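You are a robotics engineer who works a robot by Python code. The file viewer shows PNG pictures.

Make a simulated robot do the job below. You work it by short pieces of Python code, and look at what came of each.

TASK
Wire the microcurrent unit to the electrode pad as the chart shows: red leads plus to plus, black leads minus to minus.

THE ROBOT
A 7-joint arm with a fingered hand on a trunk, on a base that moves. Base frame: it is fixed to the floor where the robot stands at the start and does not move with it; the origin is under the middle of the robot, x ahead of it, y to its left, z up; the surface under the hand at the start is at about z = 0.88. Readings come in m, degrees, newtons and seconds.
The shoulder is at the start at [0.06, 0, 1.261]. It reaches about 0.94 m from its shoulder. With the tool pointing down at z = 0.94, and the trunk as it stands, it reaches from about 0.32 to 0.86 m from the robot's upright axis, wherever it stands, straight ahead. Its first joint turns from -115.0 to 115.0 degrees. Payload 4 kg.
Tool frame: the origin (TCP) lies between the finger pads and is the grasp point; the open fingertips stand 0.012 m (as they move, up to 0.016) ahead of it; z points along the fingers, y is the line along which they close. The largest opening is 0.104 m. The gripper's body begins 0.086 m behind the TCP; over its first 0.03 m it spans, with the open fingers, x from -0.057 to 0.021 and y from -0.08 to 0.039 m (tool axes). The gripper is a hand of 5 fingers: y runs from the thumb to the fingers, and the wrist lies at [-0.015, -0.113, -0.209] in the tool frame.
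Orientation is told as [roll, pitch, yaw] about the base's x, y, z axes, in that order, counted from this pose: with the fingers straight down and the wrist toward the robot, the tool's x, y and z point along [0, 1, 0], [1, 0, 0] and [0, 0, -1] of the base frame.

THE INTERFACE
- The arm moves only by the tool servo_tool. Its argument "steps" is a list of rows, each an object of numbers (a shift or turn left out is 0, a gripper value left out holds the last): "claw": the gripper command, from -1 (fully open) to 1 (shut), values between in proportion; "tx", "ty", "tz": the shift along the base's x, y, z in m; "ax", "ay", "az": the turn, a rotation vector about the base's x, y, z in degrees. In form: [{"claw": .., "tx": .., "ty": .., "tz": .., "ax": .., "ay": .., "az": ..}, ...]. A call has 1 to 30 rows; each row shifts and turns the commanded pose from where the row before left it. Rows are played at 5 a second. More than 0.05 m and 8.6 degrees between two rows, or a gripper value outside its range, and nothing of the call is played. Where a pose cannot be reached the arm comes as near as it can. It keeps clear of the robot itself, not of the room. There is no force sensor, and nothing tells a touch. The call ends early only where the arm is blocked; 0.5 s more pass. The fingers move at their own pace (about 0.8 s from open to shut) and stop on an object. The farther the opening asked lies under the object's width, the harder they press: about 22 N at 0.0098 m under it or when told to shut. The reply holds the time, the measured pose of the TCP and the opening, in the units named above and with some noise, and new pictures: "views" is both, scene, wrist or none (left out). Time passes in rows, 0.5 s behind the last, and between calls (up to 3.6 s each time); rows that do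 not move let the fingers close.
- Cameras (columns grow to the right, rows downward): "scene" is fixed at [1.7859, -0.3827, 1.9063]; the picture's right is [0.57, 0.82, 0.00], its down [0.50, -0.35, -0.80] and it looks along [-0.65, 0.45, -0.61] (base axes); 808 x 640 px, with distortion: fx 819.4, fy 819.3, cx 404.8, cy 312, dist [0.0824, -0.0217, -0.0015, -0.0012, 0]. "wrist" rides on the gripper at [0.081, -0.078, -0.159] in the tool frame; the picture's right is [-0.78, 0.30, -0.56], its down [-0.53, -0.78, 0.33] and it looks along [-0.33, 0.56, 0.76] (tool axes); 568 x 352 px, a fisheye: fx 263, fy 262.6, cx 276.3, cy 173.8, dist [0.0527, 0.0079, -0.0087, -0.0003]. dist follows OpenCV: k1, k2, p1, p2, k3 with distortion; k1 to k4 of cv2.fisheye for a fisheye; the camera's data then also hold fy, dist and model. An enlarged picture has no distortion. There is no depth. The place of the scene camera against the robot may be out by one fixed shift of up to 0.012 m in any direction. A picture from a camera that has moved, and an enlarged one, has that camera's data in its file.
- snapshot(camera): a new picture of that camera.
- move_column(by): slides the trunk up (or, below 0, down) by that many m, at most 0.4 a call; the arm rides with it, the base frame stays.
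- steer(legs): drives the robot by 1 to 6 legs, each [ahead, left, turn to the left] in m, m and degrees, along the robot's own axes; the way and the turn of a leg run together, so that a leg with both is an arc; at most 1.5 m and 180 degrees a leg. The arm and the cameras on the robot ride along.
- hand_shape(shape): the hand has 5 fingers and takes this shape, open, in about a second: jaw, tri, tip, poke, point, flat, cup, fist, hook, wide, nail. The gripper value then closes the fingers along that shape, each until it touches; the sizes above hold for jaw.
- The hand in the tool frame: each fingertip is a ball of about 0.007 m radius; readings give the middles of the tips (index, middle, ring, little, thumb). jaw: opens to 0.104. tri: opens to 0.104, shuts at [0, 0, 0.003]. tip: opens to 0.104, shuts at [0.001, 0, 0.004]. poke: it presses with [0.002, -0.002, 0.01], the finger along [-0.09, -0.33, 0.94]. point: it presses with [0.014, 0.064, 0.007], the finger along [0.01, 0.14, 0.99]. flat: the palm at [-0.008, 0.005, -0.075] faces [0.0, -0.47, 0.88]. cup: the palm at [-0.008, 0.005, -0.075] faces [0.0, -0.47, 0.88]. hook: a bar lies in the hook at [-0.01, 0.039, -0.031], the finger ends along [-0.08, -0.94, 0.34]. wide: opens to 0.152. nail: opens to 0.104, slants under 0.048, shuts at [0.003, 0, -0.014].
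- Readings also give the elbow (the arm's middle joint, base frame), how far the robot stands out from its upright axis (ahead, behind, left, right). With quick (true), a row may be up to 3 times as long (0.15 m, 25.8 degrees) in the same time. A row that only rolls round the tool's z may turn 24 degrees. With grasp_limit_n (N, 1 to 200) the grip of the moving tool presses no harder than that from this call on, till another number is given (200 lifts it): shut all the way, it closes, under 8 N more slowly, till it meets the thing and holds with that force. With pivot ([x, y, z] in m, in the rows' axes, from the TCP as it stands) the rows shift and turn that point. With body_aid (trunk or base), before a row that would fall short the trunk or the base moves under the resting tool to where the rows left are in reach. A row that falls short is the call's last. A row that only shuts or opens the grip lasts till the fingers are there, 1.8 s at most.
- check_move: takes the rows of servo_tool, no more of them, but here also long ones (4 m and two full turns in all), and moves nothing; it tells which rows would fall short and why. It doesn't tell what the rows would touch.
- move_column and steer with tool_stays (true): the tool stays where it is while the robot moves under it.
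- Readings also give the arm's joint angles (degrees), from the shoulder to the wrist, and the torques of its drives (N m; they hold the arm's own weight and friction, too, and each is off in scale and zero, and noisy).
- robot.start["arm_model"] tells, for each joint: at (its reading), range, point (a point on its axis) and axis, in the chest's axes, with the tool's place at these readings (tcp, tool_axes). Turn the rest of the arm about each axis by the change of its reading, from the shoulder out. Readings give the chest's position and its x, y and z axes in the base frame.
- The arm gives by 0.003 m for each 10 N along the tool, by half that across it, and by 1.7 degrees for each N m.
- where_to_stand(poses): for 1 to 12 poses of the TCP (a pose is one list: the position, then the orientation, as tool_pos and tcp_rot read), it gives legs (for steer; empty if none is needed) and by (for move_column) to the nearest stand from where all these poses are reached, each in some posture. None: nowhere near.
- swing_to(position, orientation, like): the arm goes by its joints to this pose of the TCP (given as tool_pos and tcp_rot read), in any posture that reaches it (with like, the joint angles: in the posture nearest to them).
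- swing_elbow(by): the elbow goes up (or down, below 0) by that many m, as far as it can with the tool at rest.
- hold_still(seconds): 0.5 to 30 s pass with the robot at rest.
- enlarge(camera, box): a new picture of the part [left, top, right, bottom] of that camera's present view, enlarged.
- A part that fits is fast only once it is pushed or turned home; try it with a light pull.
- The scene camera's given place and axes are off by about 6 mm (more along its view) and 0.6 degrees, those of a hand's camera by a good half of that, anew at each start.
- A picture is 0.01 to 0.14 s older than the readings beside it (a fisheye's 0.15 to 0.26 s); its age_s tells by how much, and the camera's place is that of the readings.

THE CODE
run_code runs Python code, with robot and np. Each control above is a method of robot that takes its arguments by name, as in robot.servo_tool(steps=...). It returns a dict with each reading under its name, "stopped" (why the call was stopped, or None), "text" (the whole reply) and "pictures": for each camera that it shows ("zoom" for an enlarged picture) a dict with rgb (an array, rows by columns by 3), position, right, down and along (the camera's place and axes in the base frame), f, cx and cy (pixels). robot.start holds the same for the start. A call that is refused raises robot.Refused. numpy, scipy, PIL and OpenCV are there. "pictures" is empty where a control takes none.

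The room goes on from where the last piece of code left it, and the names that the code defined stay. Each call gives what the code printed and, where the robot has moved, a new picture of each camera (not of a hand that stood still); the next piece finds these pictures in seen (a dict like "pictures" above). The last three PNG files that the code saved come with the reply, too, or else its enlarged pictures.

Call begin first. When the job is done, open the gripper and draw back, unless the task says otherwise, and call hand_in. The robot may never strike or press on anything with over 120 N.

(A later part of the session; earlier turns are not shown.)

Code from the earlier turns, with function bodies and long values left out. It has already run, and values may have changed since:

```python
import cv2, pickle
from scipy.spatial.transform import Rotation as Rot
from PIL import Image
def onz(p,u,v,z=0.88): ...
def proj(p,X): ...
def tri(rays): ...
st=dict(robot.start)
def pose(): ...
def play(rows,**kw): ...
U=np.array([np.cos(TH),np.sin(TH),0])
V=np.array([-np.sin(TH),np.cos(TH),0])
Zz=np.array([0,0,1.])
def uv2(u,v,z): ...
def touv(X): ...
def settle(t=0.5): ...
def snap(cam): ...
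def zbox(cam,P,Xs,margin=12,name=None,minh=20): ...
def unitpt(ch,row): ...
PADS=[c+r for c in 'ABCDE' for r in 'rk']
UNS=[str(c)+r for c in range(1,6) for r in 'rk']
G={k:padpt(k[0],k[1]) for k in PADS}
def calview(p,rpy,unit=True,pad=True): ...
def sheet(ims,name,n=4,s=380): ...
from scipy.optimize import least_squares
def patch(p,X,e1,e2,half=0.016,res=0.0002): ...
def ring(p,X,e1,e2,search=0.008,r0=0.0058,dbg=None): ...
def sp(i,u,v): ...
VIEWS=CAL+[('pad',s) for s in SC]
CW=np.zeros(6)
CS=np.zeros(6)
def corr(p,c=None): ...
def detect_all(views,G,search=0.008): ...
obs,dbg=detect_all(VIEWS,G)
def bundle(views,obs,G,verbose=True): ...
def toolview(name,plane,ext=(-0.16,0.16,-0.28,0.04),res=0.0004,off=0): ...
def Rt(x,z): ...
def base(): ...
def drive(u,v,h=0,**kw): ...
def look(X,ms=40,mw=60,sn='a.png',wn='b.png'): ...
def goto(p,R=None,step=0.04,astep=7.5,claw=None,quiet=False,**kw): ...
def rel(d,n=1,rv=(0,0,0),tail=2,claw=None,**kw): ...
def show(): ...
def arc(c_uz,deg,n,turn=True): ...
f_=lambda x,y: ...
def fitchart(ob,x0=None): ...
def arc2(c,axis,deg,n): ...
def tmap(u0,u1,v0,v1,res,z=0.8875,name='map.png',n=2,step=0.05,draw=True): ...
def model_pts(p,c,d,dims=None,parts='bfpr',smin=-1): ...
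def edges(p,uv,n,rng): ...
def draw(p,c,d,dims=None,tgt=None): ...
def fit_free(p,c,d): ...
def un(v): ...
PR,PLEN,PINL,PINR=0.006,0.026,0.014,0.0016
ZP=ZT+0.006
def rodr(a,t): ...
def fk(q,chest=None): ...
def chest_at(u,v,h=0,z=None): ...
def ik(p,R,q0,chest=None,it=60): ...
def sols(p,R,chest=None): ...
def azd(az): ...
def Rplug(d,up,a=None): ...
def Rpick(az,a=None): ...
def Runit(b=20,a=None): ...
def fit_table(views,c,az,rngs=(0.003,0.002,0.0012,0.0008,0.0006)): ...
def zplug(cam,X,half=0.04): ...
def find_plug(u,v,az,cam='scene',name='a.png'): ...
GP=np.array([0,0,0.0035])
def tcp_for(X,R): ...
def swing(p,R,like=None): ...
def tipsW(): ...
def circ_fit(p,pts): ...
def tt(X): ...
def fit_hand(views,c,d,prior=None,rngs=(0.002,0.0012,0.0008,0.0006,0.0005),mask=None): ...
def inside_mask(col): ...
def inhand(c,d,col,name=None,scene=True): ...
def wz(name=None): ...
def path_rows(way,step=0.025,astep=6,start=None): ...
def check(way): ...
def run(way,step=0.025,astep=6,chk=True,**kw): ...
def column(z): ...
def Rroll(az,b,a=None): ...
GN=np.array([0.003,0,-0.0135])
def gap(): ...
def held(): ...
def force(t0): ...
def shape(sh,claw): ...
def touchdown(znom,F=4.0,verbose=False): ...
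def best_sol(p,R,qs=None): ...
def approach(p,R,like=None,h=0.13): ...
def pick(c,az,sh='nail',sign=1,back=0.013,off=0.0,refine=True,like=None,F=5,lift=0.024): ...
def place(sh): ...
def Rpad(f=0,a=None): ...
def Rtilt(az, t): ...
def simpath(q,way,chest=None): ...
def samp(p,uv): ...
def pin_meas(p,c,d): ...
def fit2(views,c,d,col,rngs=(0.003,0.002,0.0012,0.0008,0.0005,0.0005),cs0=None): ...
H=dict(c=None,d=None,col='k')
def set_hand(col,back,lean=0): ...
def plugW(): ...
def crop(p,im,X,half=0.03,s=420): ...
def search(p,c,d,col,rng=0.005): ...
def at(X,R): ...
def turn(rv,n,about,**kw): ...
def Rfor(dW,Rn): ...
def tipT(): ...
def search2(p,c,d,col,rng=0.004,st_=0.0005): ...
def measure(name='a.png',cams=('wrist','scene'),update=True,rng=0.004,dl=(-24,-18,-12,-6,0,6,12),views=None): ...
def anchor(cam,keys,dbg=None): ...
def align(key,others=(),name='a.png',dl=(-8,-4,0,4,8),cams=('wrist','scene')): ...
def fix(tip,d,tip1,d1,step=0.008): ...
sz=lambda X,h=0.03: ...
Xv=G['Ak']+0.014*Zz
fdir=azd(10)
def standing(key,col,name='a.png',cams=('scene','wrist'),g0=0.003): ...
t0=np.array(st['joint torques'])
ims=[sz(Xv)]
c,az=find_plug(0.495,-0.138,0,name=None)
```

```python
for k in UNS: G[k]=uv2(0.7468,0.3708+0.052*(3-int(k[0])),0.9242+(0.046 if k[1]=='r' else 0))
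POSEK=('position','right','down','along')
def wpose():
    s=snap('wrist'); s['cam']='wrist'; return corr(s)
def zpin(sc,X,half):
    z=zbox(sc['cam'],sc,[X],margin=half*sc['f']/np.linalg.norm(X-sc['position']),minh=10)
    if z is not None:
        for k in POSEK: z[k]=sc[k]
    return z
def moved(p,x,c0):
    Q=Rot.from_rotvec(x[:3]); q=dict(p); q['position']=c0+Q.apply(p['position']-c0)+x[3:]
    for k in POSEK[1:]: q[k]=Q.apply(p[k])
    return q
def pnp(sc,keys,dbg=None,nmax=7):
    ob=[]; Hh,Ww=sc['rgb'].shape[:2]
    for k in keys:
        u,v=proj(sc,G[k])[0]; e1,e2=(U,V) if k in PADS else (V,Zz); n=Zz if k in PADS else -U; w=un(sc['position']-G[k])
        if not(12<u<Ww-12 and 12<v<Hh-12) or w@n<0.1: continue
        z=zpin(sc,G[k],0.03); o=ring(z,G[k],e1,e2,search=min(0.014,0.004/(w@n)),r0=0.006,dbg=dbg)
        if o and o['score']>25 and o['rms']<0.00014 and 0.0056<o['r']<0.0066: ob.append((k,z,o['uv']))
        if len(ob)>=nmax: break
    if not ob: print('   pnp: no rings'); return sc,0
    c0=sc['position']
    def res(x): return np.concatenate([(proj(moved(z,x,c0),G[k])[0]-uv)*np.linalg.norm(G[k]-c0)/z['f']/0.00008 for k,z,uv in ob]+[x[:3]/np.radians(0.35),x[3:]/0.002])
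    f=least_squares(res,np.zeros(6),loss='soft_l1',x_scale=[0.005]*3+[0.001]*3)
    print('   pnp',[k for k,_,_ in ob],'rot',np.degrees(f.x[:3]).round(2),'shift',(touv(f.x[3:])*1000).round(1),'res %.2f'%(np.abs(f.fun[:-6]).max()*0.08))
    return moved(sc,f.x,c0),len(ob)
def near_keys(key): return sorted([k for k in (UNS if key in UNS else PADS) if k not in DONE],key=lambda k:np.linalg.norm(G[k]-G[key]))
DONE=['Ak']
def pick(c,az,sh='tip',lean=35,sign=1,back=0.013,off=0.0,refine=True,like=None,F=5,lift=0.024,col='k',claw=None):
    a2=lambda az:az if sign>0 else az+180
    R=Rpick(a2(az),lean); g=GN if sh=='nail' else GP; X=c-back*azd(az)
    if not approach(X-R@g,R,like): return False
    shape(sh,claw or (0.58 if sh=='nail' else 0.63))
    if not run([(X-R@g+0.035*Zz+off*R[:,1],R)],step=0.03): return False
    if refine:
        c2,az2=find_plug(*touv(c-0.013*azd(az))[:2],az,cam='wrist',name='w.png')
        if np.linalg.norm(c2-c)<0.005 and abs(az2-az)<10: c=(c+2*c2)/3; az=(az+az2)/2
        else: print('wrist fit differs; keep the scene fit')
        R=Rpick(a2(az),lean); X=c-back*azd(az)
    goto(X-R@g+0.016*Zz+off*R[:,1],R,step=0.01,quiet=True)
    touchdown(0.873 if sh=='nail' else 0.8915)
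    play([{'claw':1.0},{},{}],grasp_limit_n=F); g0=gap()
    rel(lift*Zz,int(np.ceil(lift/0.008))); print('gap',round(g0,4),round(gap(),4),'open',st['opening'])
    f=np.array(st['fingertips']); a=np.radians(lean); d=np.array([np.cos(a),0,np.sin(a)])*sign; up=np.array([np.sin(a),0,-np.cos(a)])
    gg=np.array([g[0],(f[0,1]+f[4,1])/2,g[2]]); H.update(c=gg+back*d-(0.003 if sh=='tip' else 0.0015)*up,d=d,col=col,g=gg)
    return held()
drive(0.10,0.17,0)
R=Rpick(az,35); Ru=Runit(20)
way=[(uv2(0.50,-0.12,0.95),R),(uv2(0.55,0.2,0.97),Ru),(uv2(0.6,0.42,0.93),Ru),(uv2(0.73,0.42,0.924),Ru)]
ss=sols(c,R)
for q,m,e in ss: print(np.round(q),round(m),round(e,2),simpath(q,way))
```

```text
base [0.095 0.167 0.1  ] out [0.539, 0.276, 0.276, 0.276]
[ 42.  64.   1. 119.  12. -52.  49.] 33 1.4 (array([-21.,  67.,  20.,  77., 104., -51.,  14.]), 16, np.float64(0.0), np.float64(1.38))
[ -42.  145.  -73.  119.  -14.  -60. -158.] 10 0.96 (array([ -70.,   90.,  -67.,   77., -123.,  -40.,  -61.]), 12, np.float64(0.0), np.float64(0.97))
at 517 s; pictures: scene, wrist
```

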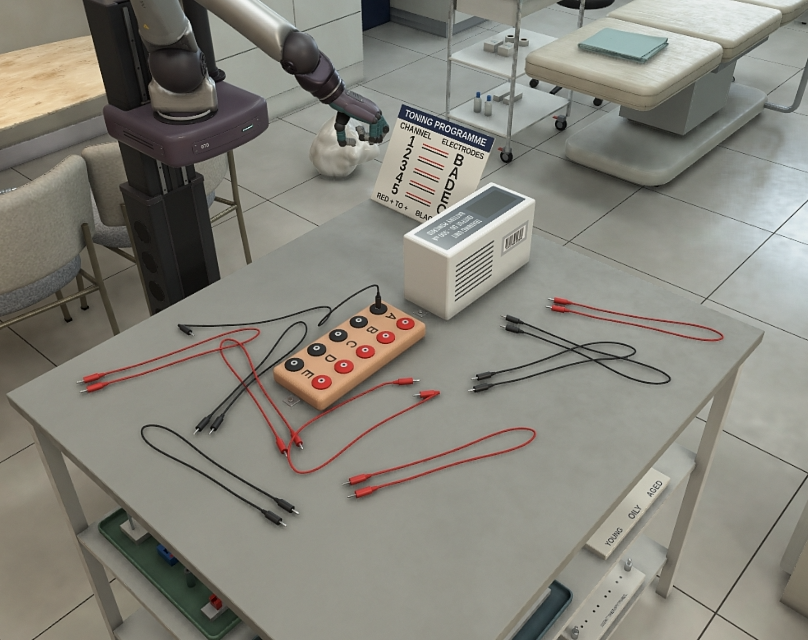

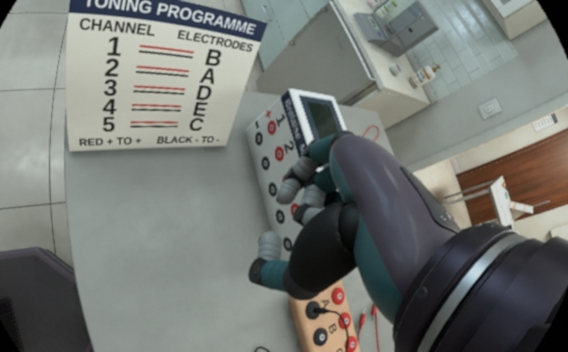

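```python
def approach(p,R,like=None,h=0.10):
    q=best_sol(p,R) if like is None else like
    if q is None: print('no solution'); return False
    if st['tool_pos'][2]<1.17: rel((1.2-st['tool_pos'][2])*Zz,int(np.ceil((1.2-st['tool_pos'][2])/0.04)))
    pa=np.array([p[0],p[1],1.18]); qa=q
    for z in np.linspace(p[2],1.18,5)[1:]: qa=ik(np.array([p[0],p[1],z]),R,qa,it=25)[0]
    swing(pa,R,like=qa)
    return run([(p+h*Zz,R)],step=0.04)
def tipat(X,R): return X-R@tipT()
ok=pick(c,az,'tip',35,back=0.011,off=0.001,like=ss[0][0],claw=0.65)
ims=[wz()['rgb']]
if ok:
    Ru=Runit(20)
    ok=run([(tipat(uv2(0.53,-0.10,0.945),R),R),(tipat(uv2(0.56,0.22,0.945),Ru),Ru),(tipat(G['2k']-0.125*U+0.006*Zz,Ru),Ru)],step=0.025); ims.append(wz()['rgb']); print(gap())
    if held(): views,cs,d=measure('a.png',dl=(-12,-6,0,6))
sheet(ims,'b.png',n=2,s=300)
```

```text
t 523.2 uvz [ 0.496  -0.139   1.1793] rot [35.1, 0.1, -77.9] open 0.0246 q [13.9, 7.9, -31.0, 129.0, 48.6, -6.2, 10.4]
t 525.2 uvz [ 0.4969 -0.1397  0.9916] rot [34.8, 0.1, -77.6] open 0.0246 q [40.8, 43.2, -2.6, 129.3, 11.3, -41.2, 49.5]
t 529.2 uvz [ 0.4934 -0.1406  0.9219] rot [34.9, -0.3, -77.5] open 0.0187 q [41.8, 57.5, -1.8, 124.4, 9.7, -51.0, 51.6]
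wrist plug mid [ 0.4971 -0.1379  0.887 ] az -0.9 err mm 0.03 score 6.1
touch [(0.8928, np.float64(0.2)), (0.8925, np.float64(0.1)), (0.8922, np.float64(1.6)), (0.8918, np.float64(6.7))]
gap 0.0216 0.0232 open 0.0017
t 544.0 uvz [0.5935 0.4207 0.9336] rot [35.0, 19.9, -76.6] open 0.0038 q [-16.2, 63.0, 35.7, 101.5, 88.3, -62.9, 37.4]
0.0225
front [ 3.9 -2.5 10.2] lean 31.9 side -6.9 back 6.9 off [-1.9  0.2  3.1] skew 0.5 [(16, 7), (24, 0)] gap 0.0225
at 544 s; pictures: scene, wrist, w.png, a.png, b.png
```

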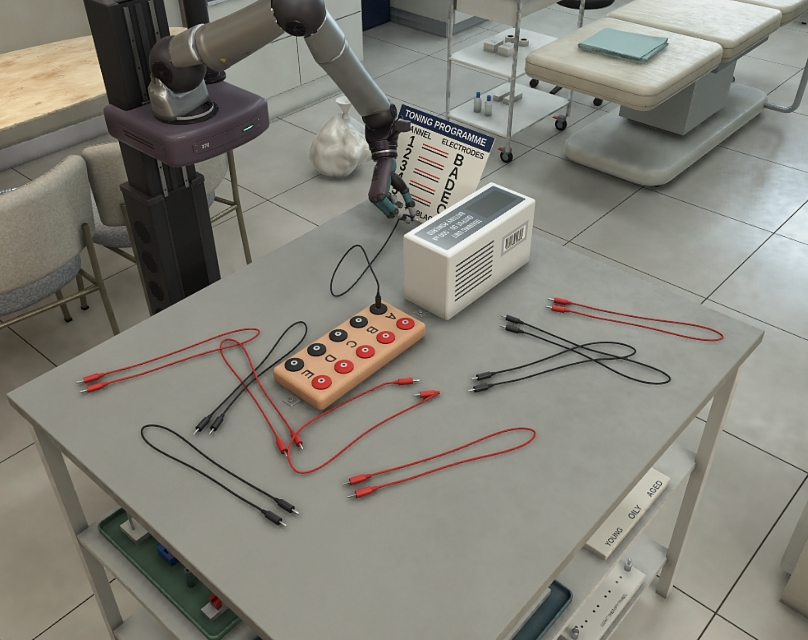

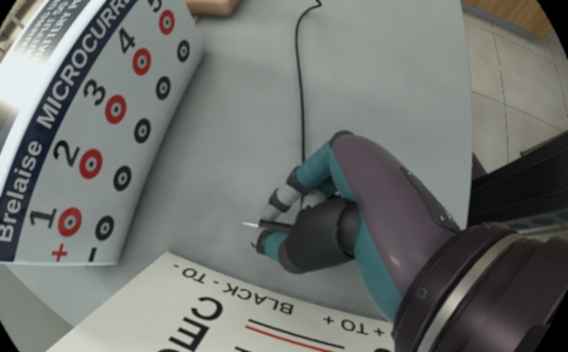

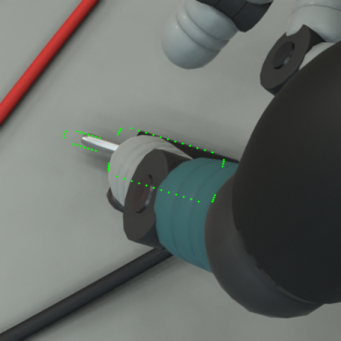

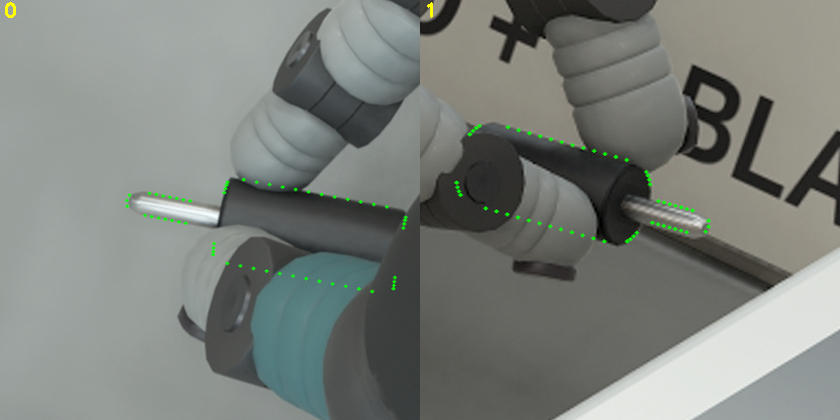

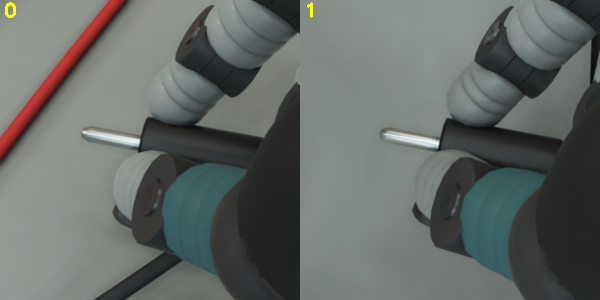

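```python
def far_measure(key,name=None,dl=(-6,0,6)):
    """both cameras; wrist pose from the rings. Keeps the plug in the wrist camera's own frame."""
    sc=wpose(); c,d=plugW(); X=c-0.002*d; vw=zpin(sc,X,0.036); vs=zplug('scene',X,0.036)
    views,cs,d=measure(name,views=[vw,vs],dl=dl)
    s2,n=pnp(sc,near_keys(key)); A=np.stack([sc[k] for k in POSEK[1:]],1); B=np.stack([s2[k] for k in POSEK[1:]],1)
    rw=B@A.T@un(cs[0]-sc['position'])
    c,e=tri([(s2['position'],rw),(vs['position'],un(cs[1]-vs['position']))]); dist=np.linalg.norm(c-s2['position'])
    p,R=pose(); c_t=sc['position']+un(cs[0]-sc['position'])*dist
    H.update(c=(c_t-p)@R,dist=dist)
    print('   dist %.1f skew %.1f front'%(dist*1000,e[0]*2000),(H['c']*1000).round(1))
    c=s2['position']+rw*dist
    return c+PINL*d,d
def near_measure(key,name='a.png'):
    sc=wpose(); c,d=plugW(); X=c-0.002*d; vw=zpin(sc,X,0.04)
    cs,d2,info=fit2([vw],c,d,H['col'],cs0=[search2(vw,c,d,H['col'],0.003)[1]],rngs=(0.0012,0.001,0.0008,0.0005,0.0005))
    w=un(cs[0]-sc['position']); d2=un(d2-(d2@w)*w)*np.sqrt(1-(d@w)**2)+(d@w)*w   # keep the tilt along the line of sight
    p,R=pose(); H.update(c=(cs[0]-p)@R,d=d2@R)
    s2,n=pnp(sc,near_keys(key)); A=np.stack([sc[k] for k in POSEK[1:]],1); B=np.stack([s2[k] for k in POSEK[1:]],1); Q=B@A.T
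    tip=s2['position']+Q@(cs[0]+PINL*d2-sc['position']); d=Q@d2
    print('   tip-socket uvz mm',(touv(tip-G[key])*1000).round(1),'axis',touv(d).round(3),info,'gap %.4f'%gap())
    if name:
        im=draw(vw,cs[0],d2); Image.fromarray(crop(vw,im,cs[0]+0.01*d2,0.036,480)).save(name)
    return tip,d
tip,d=far_measure('2k'); print((touv(tip-G['2k'])*1000).round(1),touv(d))
fix(tip,d,G['2k']-0.03*U,U,step=0.02); show()
tip,d=near_measure('2k',None)
fix(tip,d,G['2k']-0.010*U,U,step=0.01)
tip,d=near_measure('2k')
```

```text
front [ 4.  -2.5 10.2] lean 31.8 side -6.8 back 6.9 off [-1.9  0.2  3.1] skew 0.5 [(16, 7), (25, 0)] gap 0.0225
   pnp ['2k', '2r', '1k', '3k', '1r', '3r', '4k'] rot [0.14 0.51 0.8 ] shift [ 0.5 -2.4  3.7] res 0.06
   dist 208.9 skew 1.6 front [ 2.7 -1.2 13.1]
[-130.8    2.5    5.9] [0.9916 0.0908 0.0921]
t 545.7 uvz [0.6961 0.4205 0.9316] rot [29.3, 19.5, -83.9] open 0.0038 q [-12.4, 69.6, 37.4, 78.9, 99.2, -65.4, 14.9]
   pnp ['2k', '2r', '3k', '1r', '3r', '4k', '4r'] rot [0.18 0.17 1.05] shift [-3.1 -2.1  3.5] res 0.06
   tip-socket uvz mm [-31.6   0.9   1.6] axis [ 1.     0.01  -0.003] [(18, 7)] gap 0.0225
   pnp ['4k', '4r', '5k'] rot [0.16 0.24 0.89] shift [-4.  -1.9  2.5] res 0.03
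   tip-socket uvz mm [-9.9  0.5 -1.4] axis [1.    0.007 0.   ] [(17, 5)] gap 0.0225
at 547 s; pictures: scene, wrist, a.png
```

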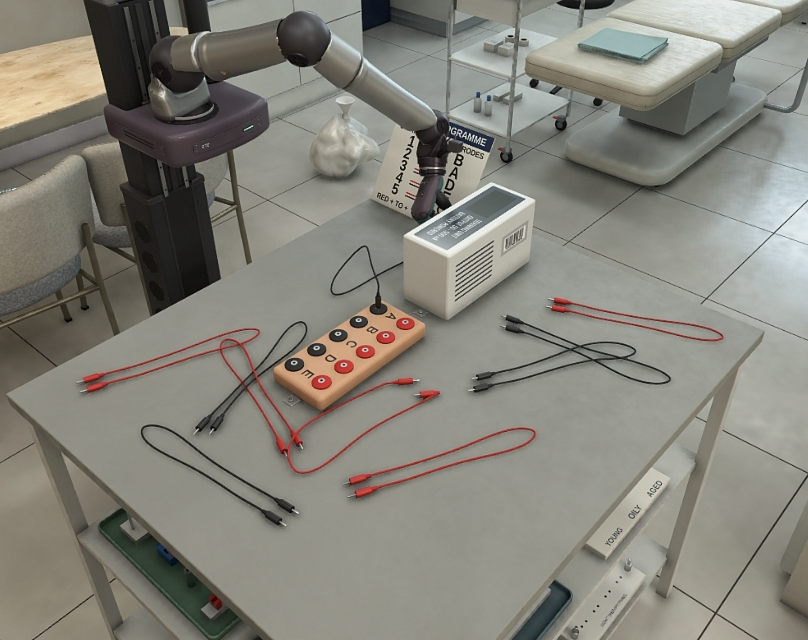

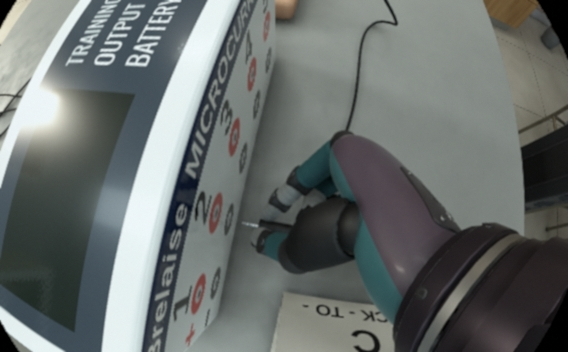

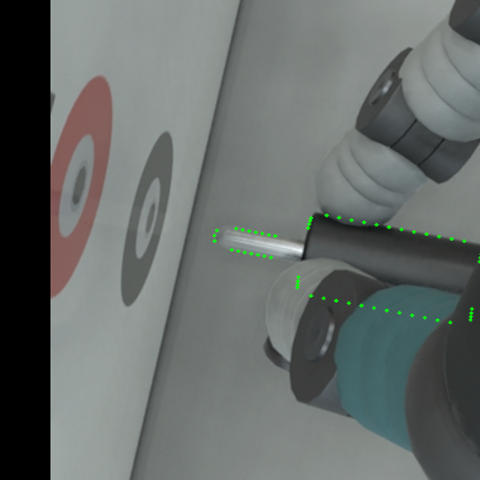

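```python
def wv(X=None,half=0.022,s=300):
    sc=wpose(); c,d=plugW(); X=c+0.008*d if X is None else X
    z=zpin(sc,X,half*1.25); return crop(z,z['rgb'],X,half,s)
rel(0.008*U-0.0005*V,3); t0=np.array(st['joint torques']); ims=[wv()]
for i in range(4):
    rel(0.002*U,1,tail=1); f=force(t0); print(touv(st['tool_pos']),touv(f).round(1),round(gap(),4)); ims.append(wv())
    if f@U<-3.5: break
sheet(ims,'a.png',n=3,s=400)
```

```text
[0.7256 0.421  0.9286] [-0.5 -0.1  0.5] 0.0225
[0.7279 0.4196 0.9308] [-0.2 -0.8 -0.4] 0.0223
[0.7297 0.4195 0.9298] [ 0.5 -0.2 -0.8] 0.0132
[0.7312 0.4208 0.9284] [ 0.3 -0.2 -0.6] 0.0108
at 551 s; pictures: scene, wrist, a.png
```

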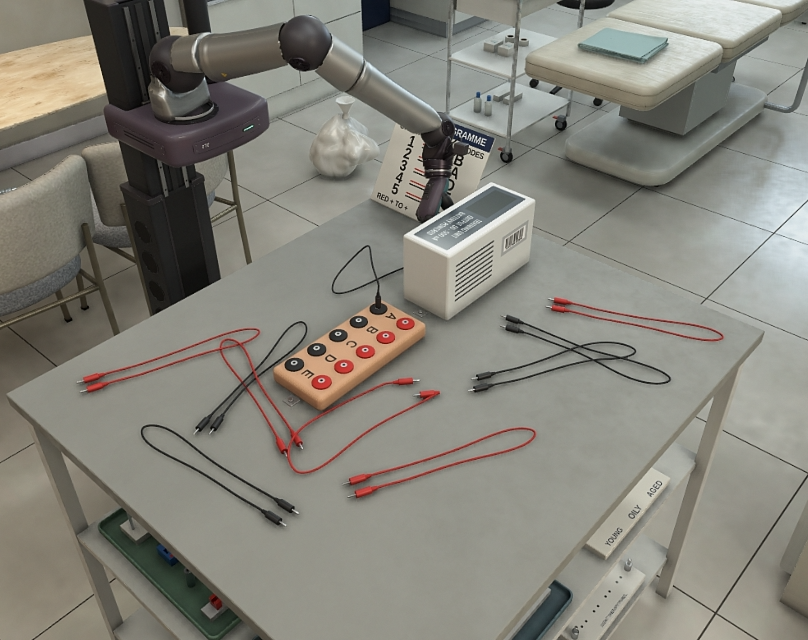

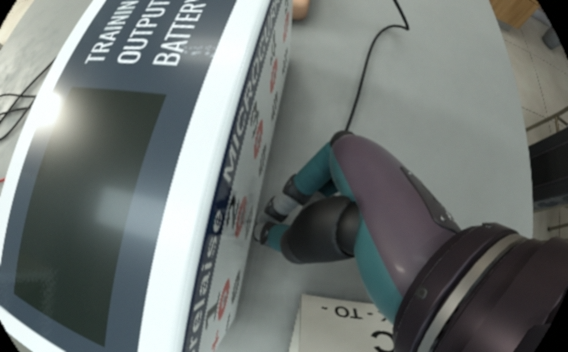

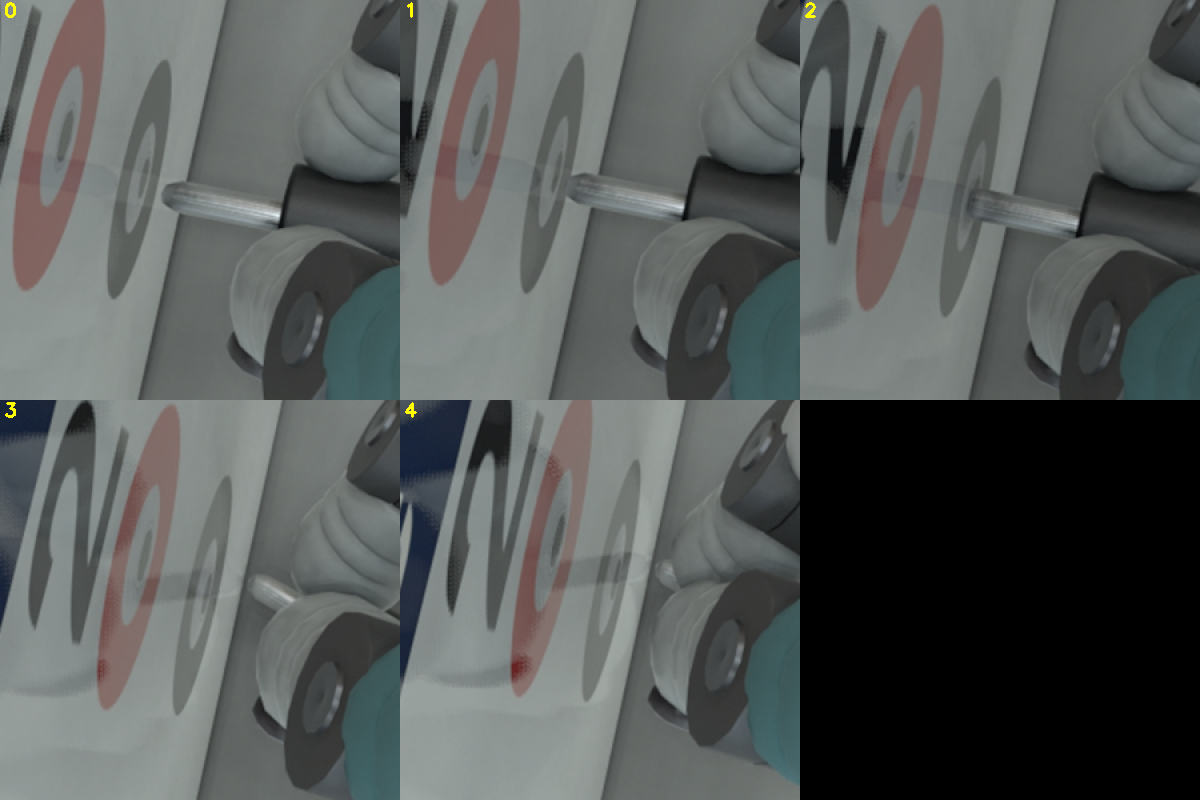

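```python
rel(-0.06*U+0.03*Zz,5); play([{'claw':0.63},{}]); show()
def wmap(u0,u1,v0,v1,res,z=None,name='map.png',step=0.02):
    z=ZP if z is None else z
    sc=wpose(); p=zbox('wrist',sc,[uv2(a,b,z) for a in (u0,u1) for b in (v0,v1)],margin=3)
    for k in POSEK: p[k]=sc[k]
    us=np.arange(u1,u0,-res); vs=np.arange(v1,v0,-res); A,B=np.meshgrid(us,vs,indexing='ij')
    uv=proj(p,A.reshape(-1,1)*U+B.reshape(-1,1)*V+z*Zz).astype(np.float32).reshape(len(us),len(vs),2)
    im=np.clip(255*(cv2.remap(p['rgb'],uv[...,0],uv[...,1],cv2.INTER_CUBIC)/255.)**0.8,0,255).astype(np.uint8)
    for a in np.arange(np.ceil(u0/step)*step,u1,step):
        for b in np.arange(np.ceil(v0/step)*step,v1,step): cv2.drawMarker(im,(int(round((v1-b)/res)),int(round((u1-a)/res))),(0,90,255),cv2.MARKER_CROSS,7)
        cv2.putText(im,'%.2f'%a,(1,int((u1-a)/res)+4),0,0.4,(0,0,200),1)
    for b in np.arange(np.ceil(v0/step)*step,v1,step): cv2.putText(im,'%.2f'%b,(int((v1-b)/res)-16,11),0,0.4,(0,0,200),1)
    Image.fromarray(im).save(name)
wmap(0.66,0.78,0.34,0.50,0.0003)
```

```text
t 554.2 uvz [0.6712 0.4183 0.9582] rot [29.6, 19.8, -84.3] open 0.0178 q [-11.7, 65.0, 38.8, 85.0, 100.2, -66.3, 18.0]
at 554 s; pictures: scene, wrist, map.png
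```

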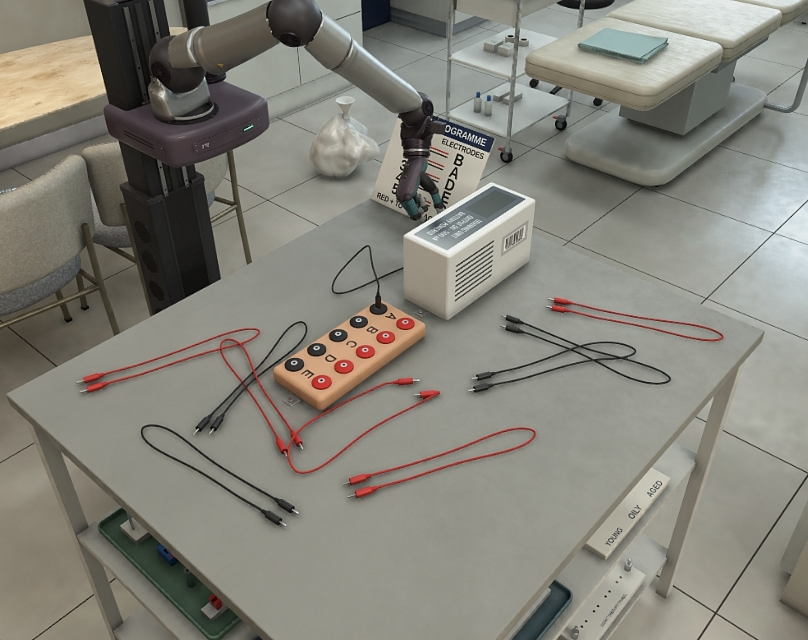

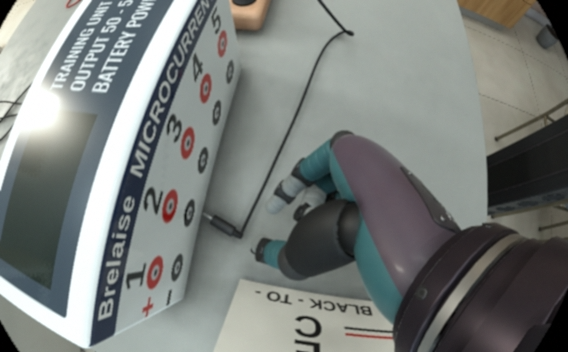

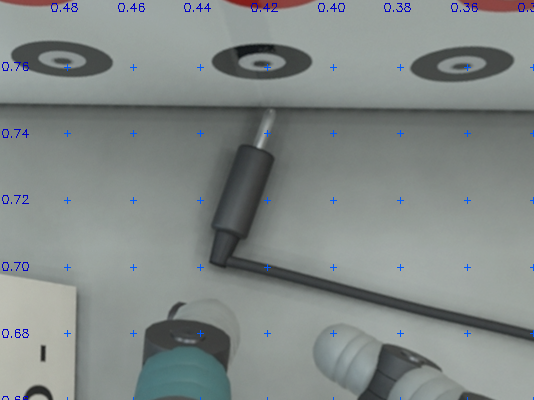

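```python
R=Runit(15,25)
play([{'claw':0.9},{}],grasp_limit_n=5)
run([(uv2(0.69,0.375,0.95),R),(uv2(0.716,0.375,0.93),R),(uv2(0.716,0.375,0.905),R)],step=0.015)
touchdown(0.892,F=2.5); rel(0.0012*Zz,1)
rel(uv2(-0.05,-0.005,0),6); im1=snap('wrist')['rgb']
rel(uv2(-0.085,-0.06,0),10); im2=snap('wrist')['rgb']
rel(0.06*Zz,3); show()
tmap(0.42,0.8,0.05,0.5,0.0007,n=1); Image.fromarray(np.hstack([im1[:,100:450],im2[:,100:450]])).save('a.png')
```

```text
t 558.2 uvz [0.7178 0.3765 0.9058] rot [25.0, 14.8, -76.4] open 0.0053 q [-8.0, 72.0, 35.5, 77.8, 96.5, -62.2, 1.7]
touch [(0.8953, np.float64(-0.1)), (0.894, np.float64(2.1)), (0.8936, np.float64(4.5))]
t 569.0 uvz [0.5808 0.3107 0.9521] rot [24.8, 14.9, -76.5] open 0.0049 q [-1.8, 54.3, 35.9, 112.5, 92.4, -57.9, 21.0]
at 569 s; pictures: scene, wrist, map.png, a.png
```

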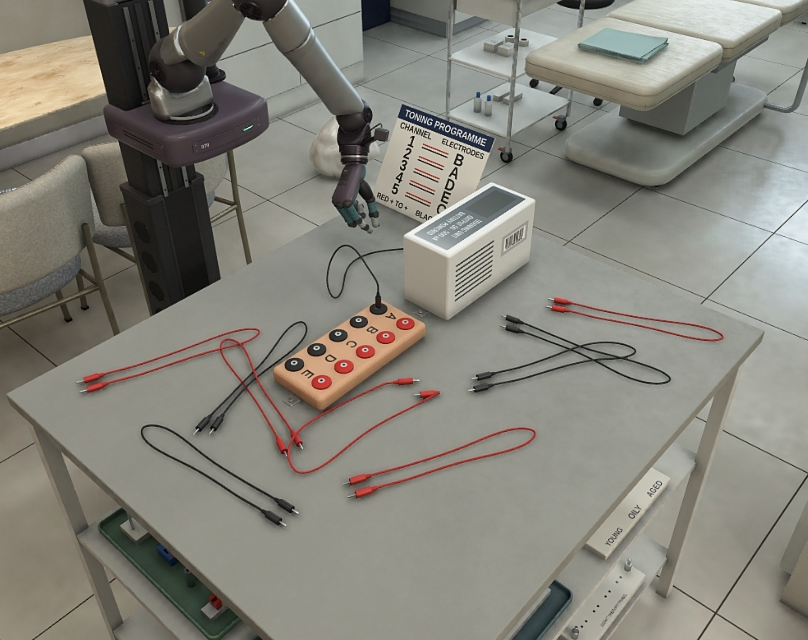

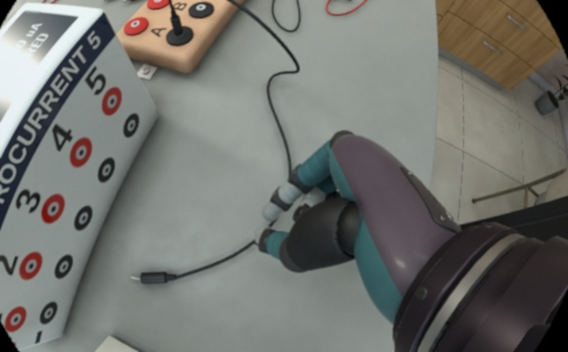

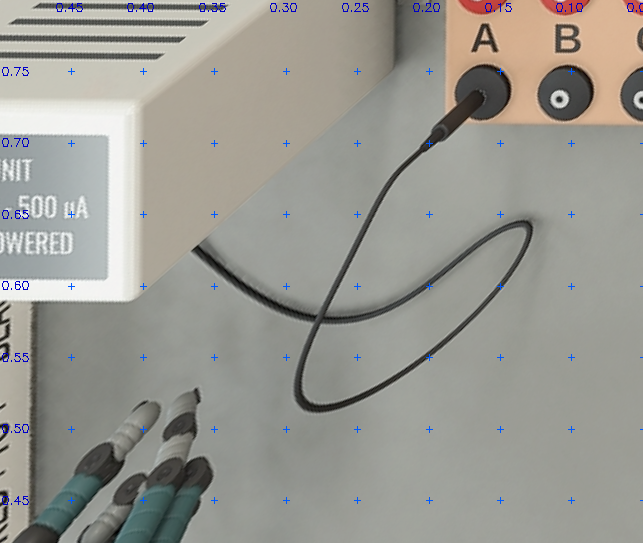

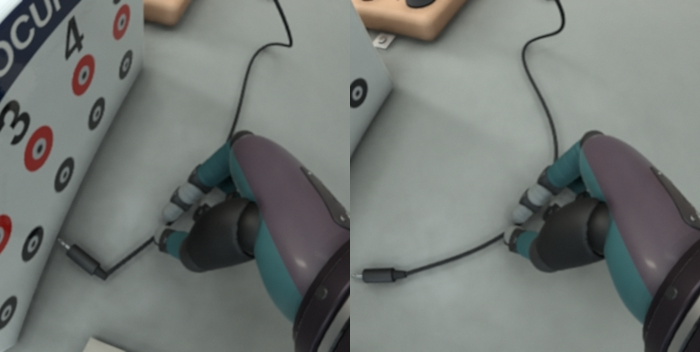

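```python
TOPF={'T1':uv2(0.806,0.30,1.040),'T2':uv2(0.775,0.485,1.040),'T3':uv2(0.84,0.39,1.040),'T4':uv2(0.775,0.255,1.040)}
s=snap('scene'); s['cam']='scene'; sc=corr(s)
TOPS={k:zpin(sc,X,0.04) for k,X in TOPF.items()}
def gpatch(p,X,half):
    im,ok,a=patch(p,X,U,V,half=half,res=0.0002); g=cv2.GaussianBlur(im.astype(np.float32).mean(2),(0,0),1.5); return g-cv2.GaussianBlur(g,(0,0),10),ok,a
TPL={k:gpatch(TOPS[k],X,0.016)[0] for k,X in TOPF.items()}
def match_top(z,k):
    g,ok,a=gpatch(z,TOPF[k],0.026)
    m=cv2.matchTemplate(g,TPL[k],cv2.TM_CCOEFF_NORMED); iy,ix=np.unravel_index(m.argmax(),m.shape)
    if m.max()<0.6 or min(ix,iy)==0 or ix==m.shape[1]-1 or iy==m.shape[0]-1: return None
    sub=lambda a,b,c:0.5*(a-c)/(a-2*b+c)
    dx=(ix+sub(*m[iy,ix-1:ix+2])-(m.shape[1]-1)/2)*0.0002; dy=(iy+sub(*m[iy-1:iy+2,ix])-(m.shape[0]-1)/2)*0.0002
    return proj(z,TOPF[k]+dx*U+dy*V)[0]
BOB=[]; BP=[]
def collect():
    sc=wpose(); i=len(BP); BP.append(sc); Hh,Ww=sc['rgb'].shape[:2]; got=[]
    for k in PADS+UNS+list(TOPF):
        if k in DONE: continue
        X=TOPF[k] if k in TOPF else G[k]; u,v=proj(sc,X)[0]; n=-U if k in UNS else Zz; w=un(sc['position']-X)
        if not(15<u<Ww-15 and 15<v<Hh-15) or w@n<0.2 or (u>300 and v>130) or np.hypot(u-276,v-174)>265: continue
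        z=zpin(sc,X,0.04)
        if k in TOPF: uv=match_top(z,k)
        else:
            o=ring(z,X,*((U,V) if k in PADS else (V,Zz)),search=0.009,r0=0.006); uv=o['uv'] if o and o['score']>25 and o['rms']<0.0001 and 0.0056<o['r']<0.0066 else None
        if uv is not None: z.pop('rgb'); BOB.append((i,k,z,uv)); got.append(k)
    print(i,got)
for p_,R_ in [(uv2(0.60,0.22,1.12),Rpick(20,25)),(uv2(0.66,0.12,1.14),Rpick(60,5)),(uv2(0.68,0.05,1.12),Rpick(110,0)),(uv2(0.60,0.10,1.10),Rroll(100,20,0))]:
    if st['tool_pos'][2]<1.05: rel(0.15*Zz,5)
    if run([(p_,R_)],step=0.04): settle(); collect()
```

```text
t 576.1 uvz [0.5995 0.2178 1.1193] rot [25.1, -0.1, -56.3] open 0.0049 q [18.5, 25.0, 45.1, 123.3, 95.5, -54.6, -16.3]
0 ['Ar', 'Br', 'Bk', 'Cr', 'Ck', 'Dr', 'Dk', 'Er', 'Ek', '1k', '2r', '2k', '3r', '3k', '4r', '4k', '5r', '5k', 'T1', 'T3', 'T4']
t 580.5 uvz [0.6589 0.1202 1.1398] rot [5.0, -0.1, -16.7] open 0.0049 q [42.9, 27.7, 48.3, 110.5, 106.2, -33.0, -93.2]
1 ['Ar', 'Br', 'Bk', 'Cr', 'Ck', 'Dr', 'Er', '3r', '3k', '4r', '4k', '5r', '5k', 'T1', 'T4']
t 584.4 uvz [0.6811 0.051  1.1203] rot [0.2, 0.2, 33.4] open 0.0049 q [71.7, 82.2, 97.5, 96.9, 94.4, -59.8, -172.4]
2 ['Ar', 'Br', 'Bk', 'Ck', 'Dr', 'Ek', '1k', '2r', '2k', '3r', '3k', '4r', '4k', '5r', '5k', 'T1', 'T4']
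t 587.5 uvz [0.6005 0.1006 1.0987] rot [0.2, -19.9, 23.7] open 0.0049 q [88.7, 92.0, 93.4, 130.3, 54.1, -47.4, -134.7]
3 ['Br', 'Bk', '1r', '1k', '2r', '2k', '3r', '3k', '4r', '4k', '5r', '5k', 'T1', 'T3', 'T4']
at 588 s; pictures: scene, wrist, 834_zoom.png, 835_zoom.png, 836_zoom.png
```

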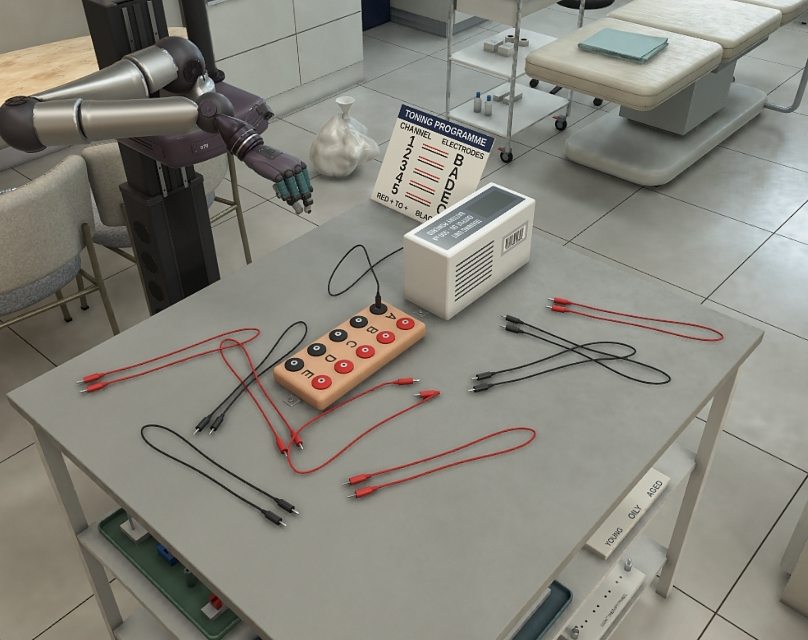

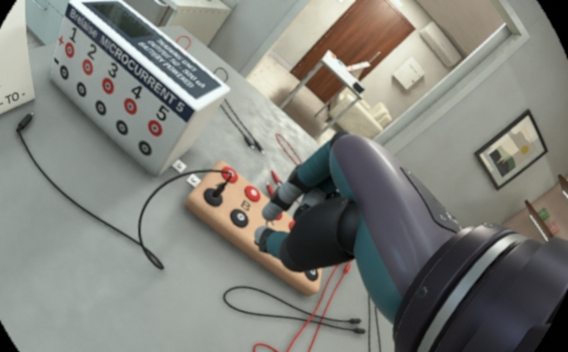

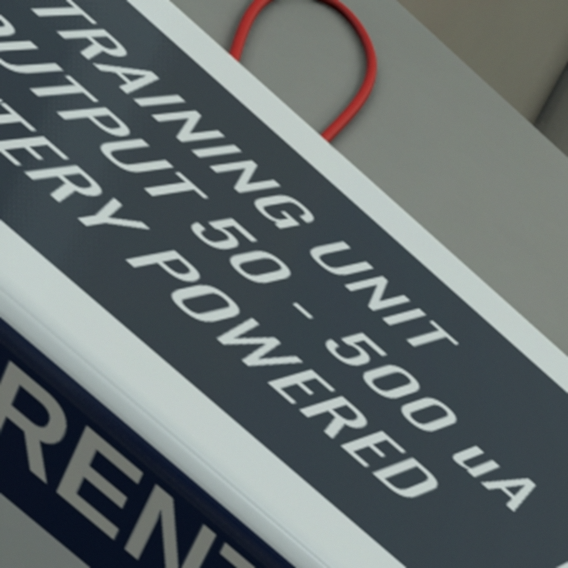

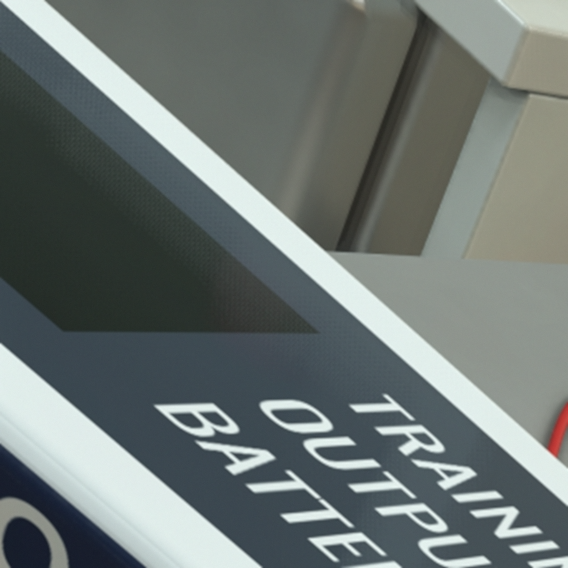

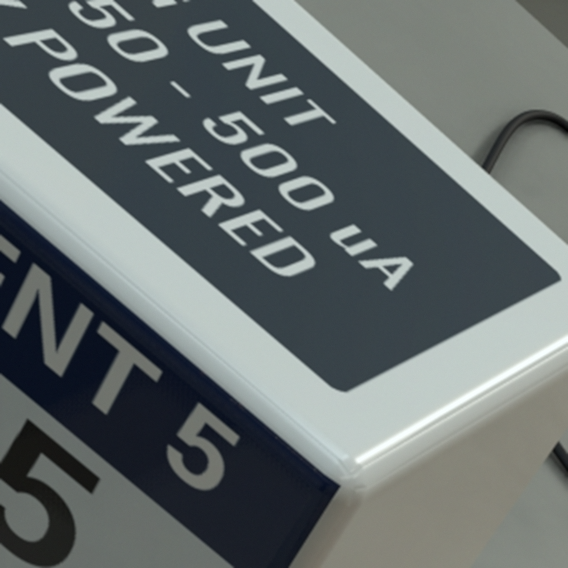

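```python
OB=[]  # (pose id or 'S', key, camera(with present correction), uv)
pid={}
for i,k,o in obs:
    p=VIEWS[i][1]
    if p['cam']=='scene': OB.append(('S',k,corr(p),o['uv']))
    else: OB.append(('o%d'%(i//2),k,corr(p),o['uv']))
for i,k,z,uv in BOB: OB.append(('n%d'%i,k,z,uv))
for k in ('T1','T3','T4'): OB.append(('S',k,TOPS[k],proj(TOPS[k],TOPF[k])[0]))
ids=sorted({o[0] for o in OB if o[0]!='S'})
def grids(m):
    out={}
    for k in PADS:
        a=(0.5 if k[1]=='r' else -0.5)*m[5]; b=(2-'ABCDE'.index(k[0]))*m[4]; c,s=np.cos(m[3]),np.sin(m[3]); out[k]=uv2(m[0]+c*a-s*b,m[1]+s*a+c*b,m[2])
    for k in UNS:
        b=(3-int(k[0]))*m[10]; c,s=np.cos(m[9]),np.sin(m[9]); out[k]=uv2(m[6]-s*b,m[7]+c*b,m[8]+(m[11] if k[1]=='r' else 0))
    for j,k in enumerate(('T1','T3','T4')): out[k]=uv2(m[13+2*j],m[14+2*j],m[12])
    return out
m0=np.array([0.7985,0.0205,0.9226,-0.013,0.056,0.072,0.7468,0.3708,0.9242,0,0.052,0.046,1.04,0.806,0.30,0.84,0.39,0.775,0.255])
def resb(x):
    Gm=grids(x[:19]); dw,ds=x[19:25],x[25:31]; out=[]
    for pidn,k,p,uv in OB:
        if pidn=='S': q=corr(p,ds)
        else:
            j=31+6*ids.index(pidn); q=corr(p,dw); q=moved(q,x[j:j+6],p['position']+0.1*p['along'])
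        out.append((proj(q,Gm[k])[0]-uv)*np.linalg.norm(Gm[k]-q['position'])/q['f']/(0.0001 if k[0]!='T' else 0.0002))
    out+=[(CW[:3]+dw[:3])/np.radians(0.4),(CW[3:]+dw[3:])/0.004,(CS[:3]+ds[:3])/np.radians(0.6),(CS[3:]+ds[3:])/0.012]
    for j in range(len(ids)): out+=[x[31+6*j:34+6*j]/np.radians(0.3),x[34+6*j:37+6*j]/0.0012]
    return np.concatenate(out)
f=least_squares(resb,np.r_[m0,np.zeros(12+6*len(ids))],loss='soft_l1',x_scale=0.001,max_nfev=30)
x=f.x; print('pad',x[:3],np.degrees(x[3]),x[4:6]); print('unit',x[6:9],np.degrees(x[9]),x[10:12],'top',x[12:19])
print('dw',np.degrees(x[19:22]),x[22:25]*1000,'ds',np.degrees(x[25:28]),x[28:31]*1000)
e=f.fun[:2*len(OB)].reshape(-1,2)*0.1
for j,n in enumerate(ids+['S']):
    m=np.array([o[0]==n for o in OB]); print(n,m.sum(),'rms %.2f max %.2f'%(np.sqrt((e[m]**2).mean()),abs(e[m]).max()),*( [np.degrees(x[31+6*j:34+6*j]).round(2),(touv(x[34+6*j:37+6*j])*1000).round(1)] if n!='S' else []))
Image.fromarray(np.zeros((8,8,3),np.uint8)).save('z.png')
```

```text
pad [0.7983 0.0207 0.9227] -0.5689615696688618 [0.056 0.072]
unit [0.7468 0.3713 0.9227] -0.577317091394652 [0.052  0.0459] top [1.0407 0.807  0.2986 0.841  0.3882 0.7759 0.254 ]
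dw [-0.195   0.1324 -0.2381] [-0.642  -1.9047 -0.9736] ds [ 0.0795 -0.1683  0.133 ] [4.4856 2.163  1.6817]
n0 21 rms 0.03 max 0.09 [0.06 0.08 0.07] [-0.3 -0.1  0.3]
n1 15 rms 0.03 max 0.07 [-0.03  0.03  0.02] [-0.6 -0.9  0.1]
n2 17 rms 0.04 max 0.08 [-0.12 -0.07 -0.02] [-1.2 -0.   1.2]
n3 15 rms 0.04 max 0.13 [ 0.12 -0.07  0.  ] [0.6 1.4 0.1]
o0 13 rms 0.11 max 0.34 [0.03 0.05 0.  ] [-0.5 -0.2 -0.3]
o1 10 rms 0.03 max 0.05 [-0.06 -0.    0.01] [ 0.4 -1.1  0.6]
o2 14 rms 0.02 max 0.04 [-0.07  0.03  0.02] [ 0.4  1.3 -0.2]
o3 15 rms 0.01 max 0.03 [ 0.06 -0.04 -0.02] [-0.1 -0.3 -0.1]
o4 17 rms 0.03 max 0.10 [-0.02  0.02  0.03] [ 0.1  1.  -1.1]
o5 8 rms 0.01 max 0.02 [-0.01  0.02 -0.02] [ 0.2 -0.2 -0. ]
S 15 rms 0.02 max 0.03
at 588 s; pictures: z.png
```

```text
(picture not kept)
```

```python
def compose(c,d):
    Q=Rot.from_rotvec(c[:3]); return np.r_[(Q*Rot.from_rotvec(d[:3])).as_rotvec(),c[3:]+Q.apply(d[3:])]
CW[:]=compose(CW,x[19:25]); CS[:]=compose(CS,x[25:31]); Gm=grids(x[:19])
for k in PADS+UNS: G[k]=Gm[k]
ZT=0.8807; ZP=ZT+0.006
def pnp(sc,keys,dbg=None,nmax=6):
    ob=[]; Hh,Ww=sc['rgb'].shape[:2]
    for k in keys:
        u,v=proj(sc,G[k])[0]; e1,e2=(U,V) if k in PADS else (V,Zz); n=Zz if k in PADS else -U; w=un(sc['position']-G[k])
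        if not(12<u<Ww-12 and 12<v<Hh-12) or w@n<0.09: continue
        z=zpin(sc,G[k],0.03); o=ring(z,G[k],e1,e2,search=min(0.014,0.003/(w@n)),r0=0.006,dbg=dbg)
        if o and o['score']>18 and o['rms']<0.00016 and 0.0056<o['r']<0.0066: ob.append((k,z,o['uv']))
        if len(ob)>=nmax: break
    if not ob: print('   pnp: no rings'); return sc,0
    c0=pose()[0]
    def res(x): return np.concatenate([(proj(moved(z,x,c0),G[k])[0]-uv)*np.linalg.norm(G[k]-z['position'])/z['f']/0.00006 for k,z,uv in ob]+[x[:3]/np.radians(0.12),x[3:]/0.0012])
    f=least_squares(res,np.zeros(6),loss='soft_l1',x_scale=[0.005]*3+[0.001]*3)
    print('   pnp',' '.join(k for k,_,_ in ob),'rot',np.degrees(f.x[:3]).round(2),'shift',(touv(f.x[3:])*1000).round(1),'res %.2f'%(np.abs(f.fun[:-6]).max()*0.06))
    return moved(sc,f.x,c0),len(ob)
def dummy(): Image.fromarray(np.zeros((4,4,3),np.uint8)).save('z.png')
w=wpose(); print(touv(onz(w,25,122,ZP)),touv(onz(w,31,115,ZP)),touv(onz(w,19,130,ZP)))
X=onz(w,25,122,ZP); c,az=find_plug(*touv(X)[:2],35,cam='wrist',name='w.png')
R=Rpick(az,20); ss=sols(c,R); Ru=Runit(20,20)
for q,m,e in ss: print(np.round(q),round(m),round(e,2),simpath(q,[(uv2(0.6,0.42,0.93),Ru),(uv2(0.73,0.42,0.924),Ru)]))
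```

```text
[0.6466 0.4375 0.8867] [0.6631 0.4448 0.8867] [0.6296 0.4291 0.8867]
wrist plug mid [0.6471 0.4385 0.8867] az 24.4 err mm 0.17 score 9.0
[-72.  82. -49.  80.  14.  32. 119.] 40 1.3 (array([-54.,  75., -43.,  69.,  24.,  44., 122.]), 41, np.float64(0.0), np.float64(1.34))
[-33.  69.  13.  80. 104. -55. -10.] 60 1.37 (array([-14.,  70.,  30.,  69., 114., -58., -12.]), 50, np.float64(0.0), np.float64(1.37))
at 588 s; pictures: w.png
```

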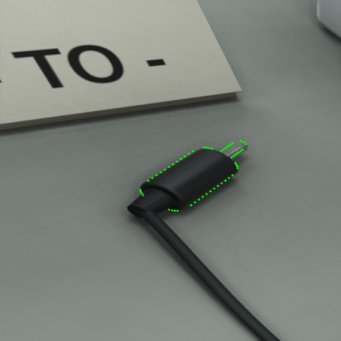

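```python
R=Runit(15,25); ss=sols(uv2(0.62,0.33,0.9),R); print([np.round(s[0]) for s in ss])
q=[s[0] for s in ss if s[0][4]>60][0]
approach(uv2(0.625,0.345,0.9),R,like=q,h=0.05)
run([(uv2(0.625,0.345,0.905),R)],step=0.015)
touchdown(0.892,F=2.5); rel(0.0012*Zz,1)
rel(uv2(-0.07,-0.04,0),8); rel(uv2(-0.06,-0.08,0),10)
rel(0.06*Zz,3); show()
wmap(0.44,0.72,0.2,0.5,0.0005)
```

```text
[array([-67.,  73., -47., 101.,  35.,  23., 116.]), array([-22.,  59.,  11., 101., 105., -41.,  17.]), array([ -15.,   60.,   19.,  101.,  -81.,   47., -162.]), array([ -74.,   81.,  -57.,  101., -122.,  -30.,  -80.])]
t 593.9 uvz [0.6254 0.3464 1.1794] rot [24.9, 14.7, -76.6] open 0.0049 q [0.3, 28.6, 42.9, 98.6, 125.3, -70.7, -14.8]
t 595.7 uvz [0.6269 0.3455 0.9493] rot [24.9, 15.4, -76.6] open 0.0049 q [-9.8, 55.5, 28.8, 101.4, 101.1, -54.4, 12.8]
t 597.0 uvz [0.6226 0.3434 0.9073] rot [25.2, 15.1, -76.6] open 0.0049 q [-12.1, 61.3, 25.8, 99.9, 96.4, -52.7, 18.2]
touch [(0.8941, np.float64(0.7)), (0.8937, np.float64(3.6))]
t 606.9 uvz [0.4927 0.2202 0.9526] rot [25.1, 15.1, -76.6] open 0.0053 q [-5.6, 44.1, 20.2, 134.3, 78.7, -43.9, 40.7]
at 607 s; pictures: scene, wrist, map.png
```

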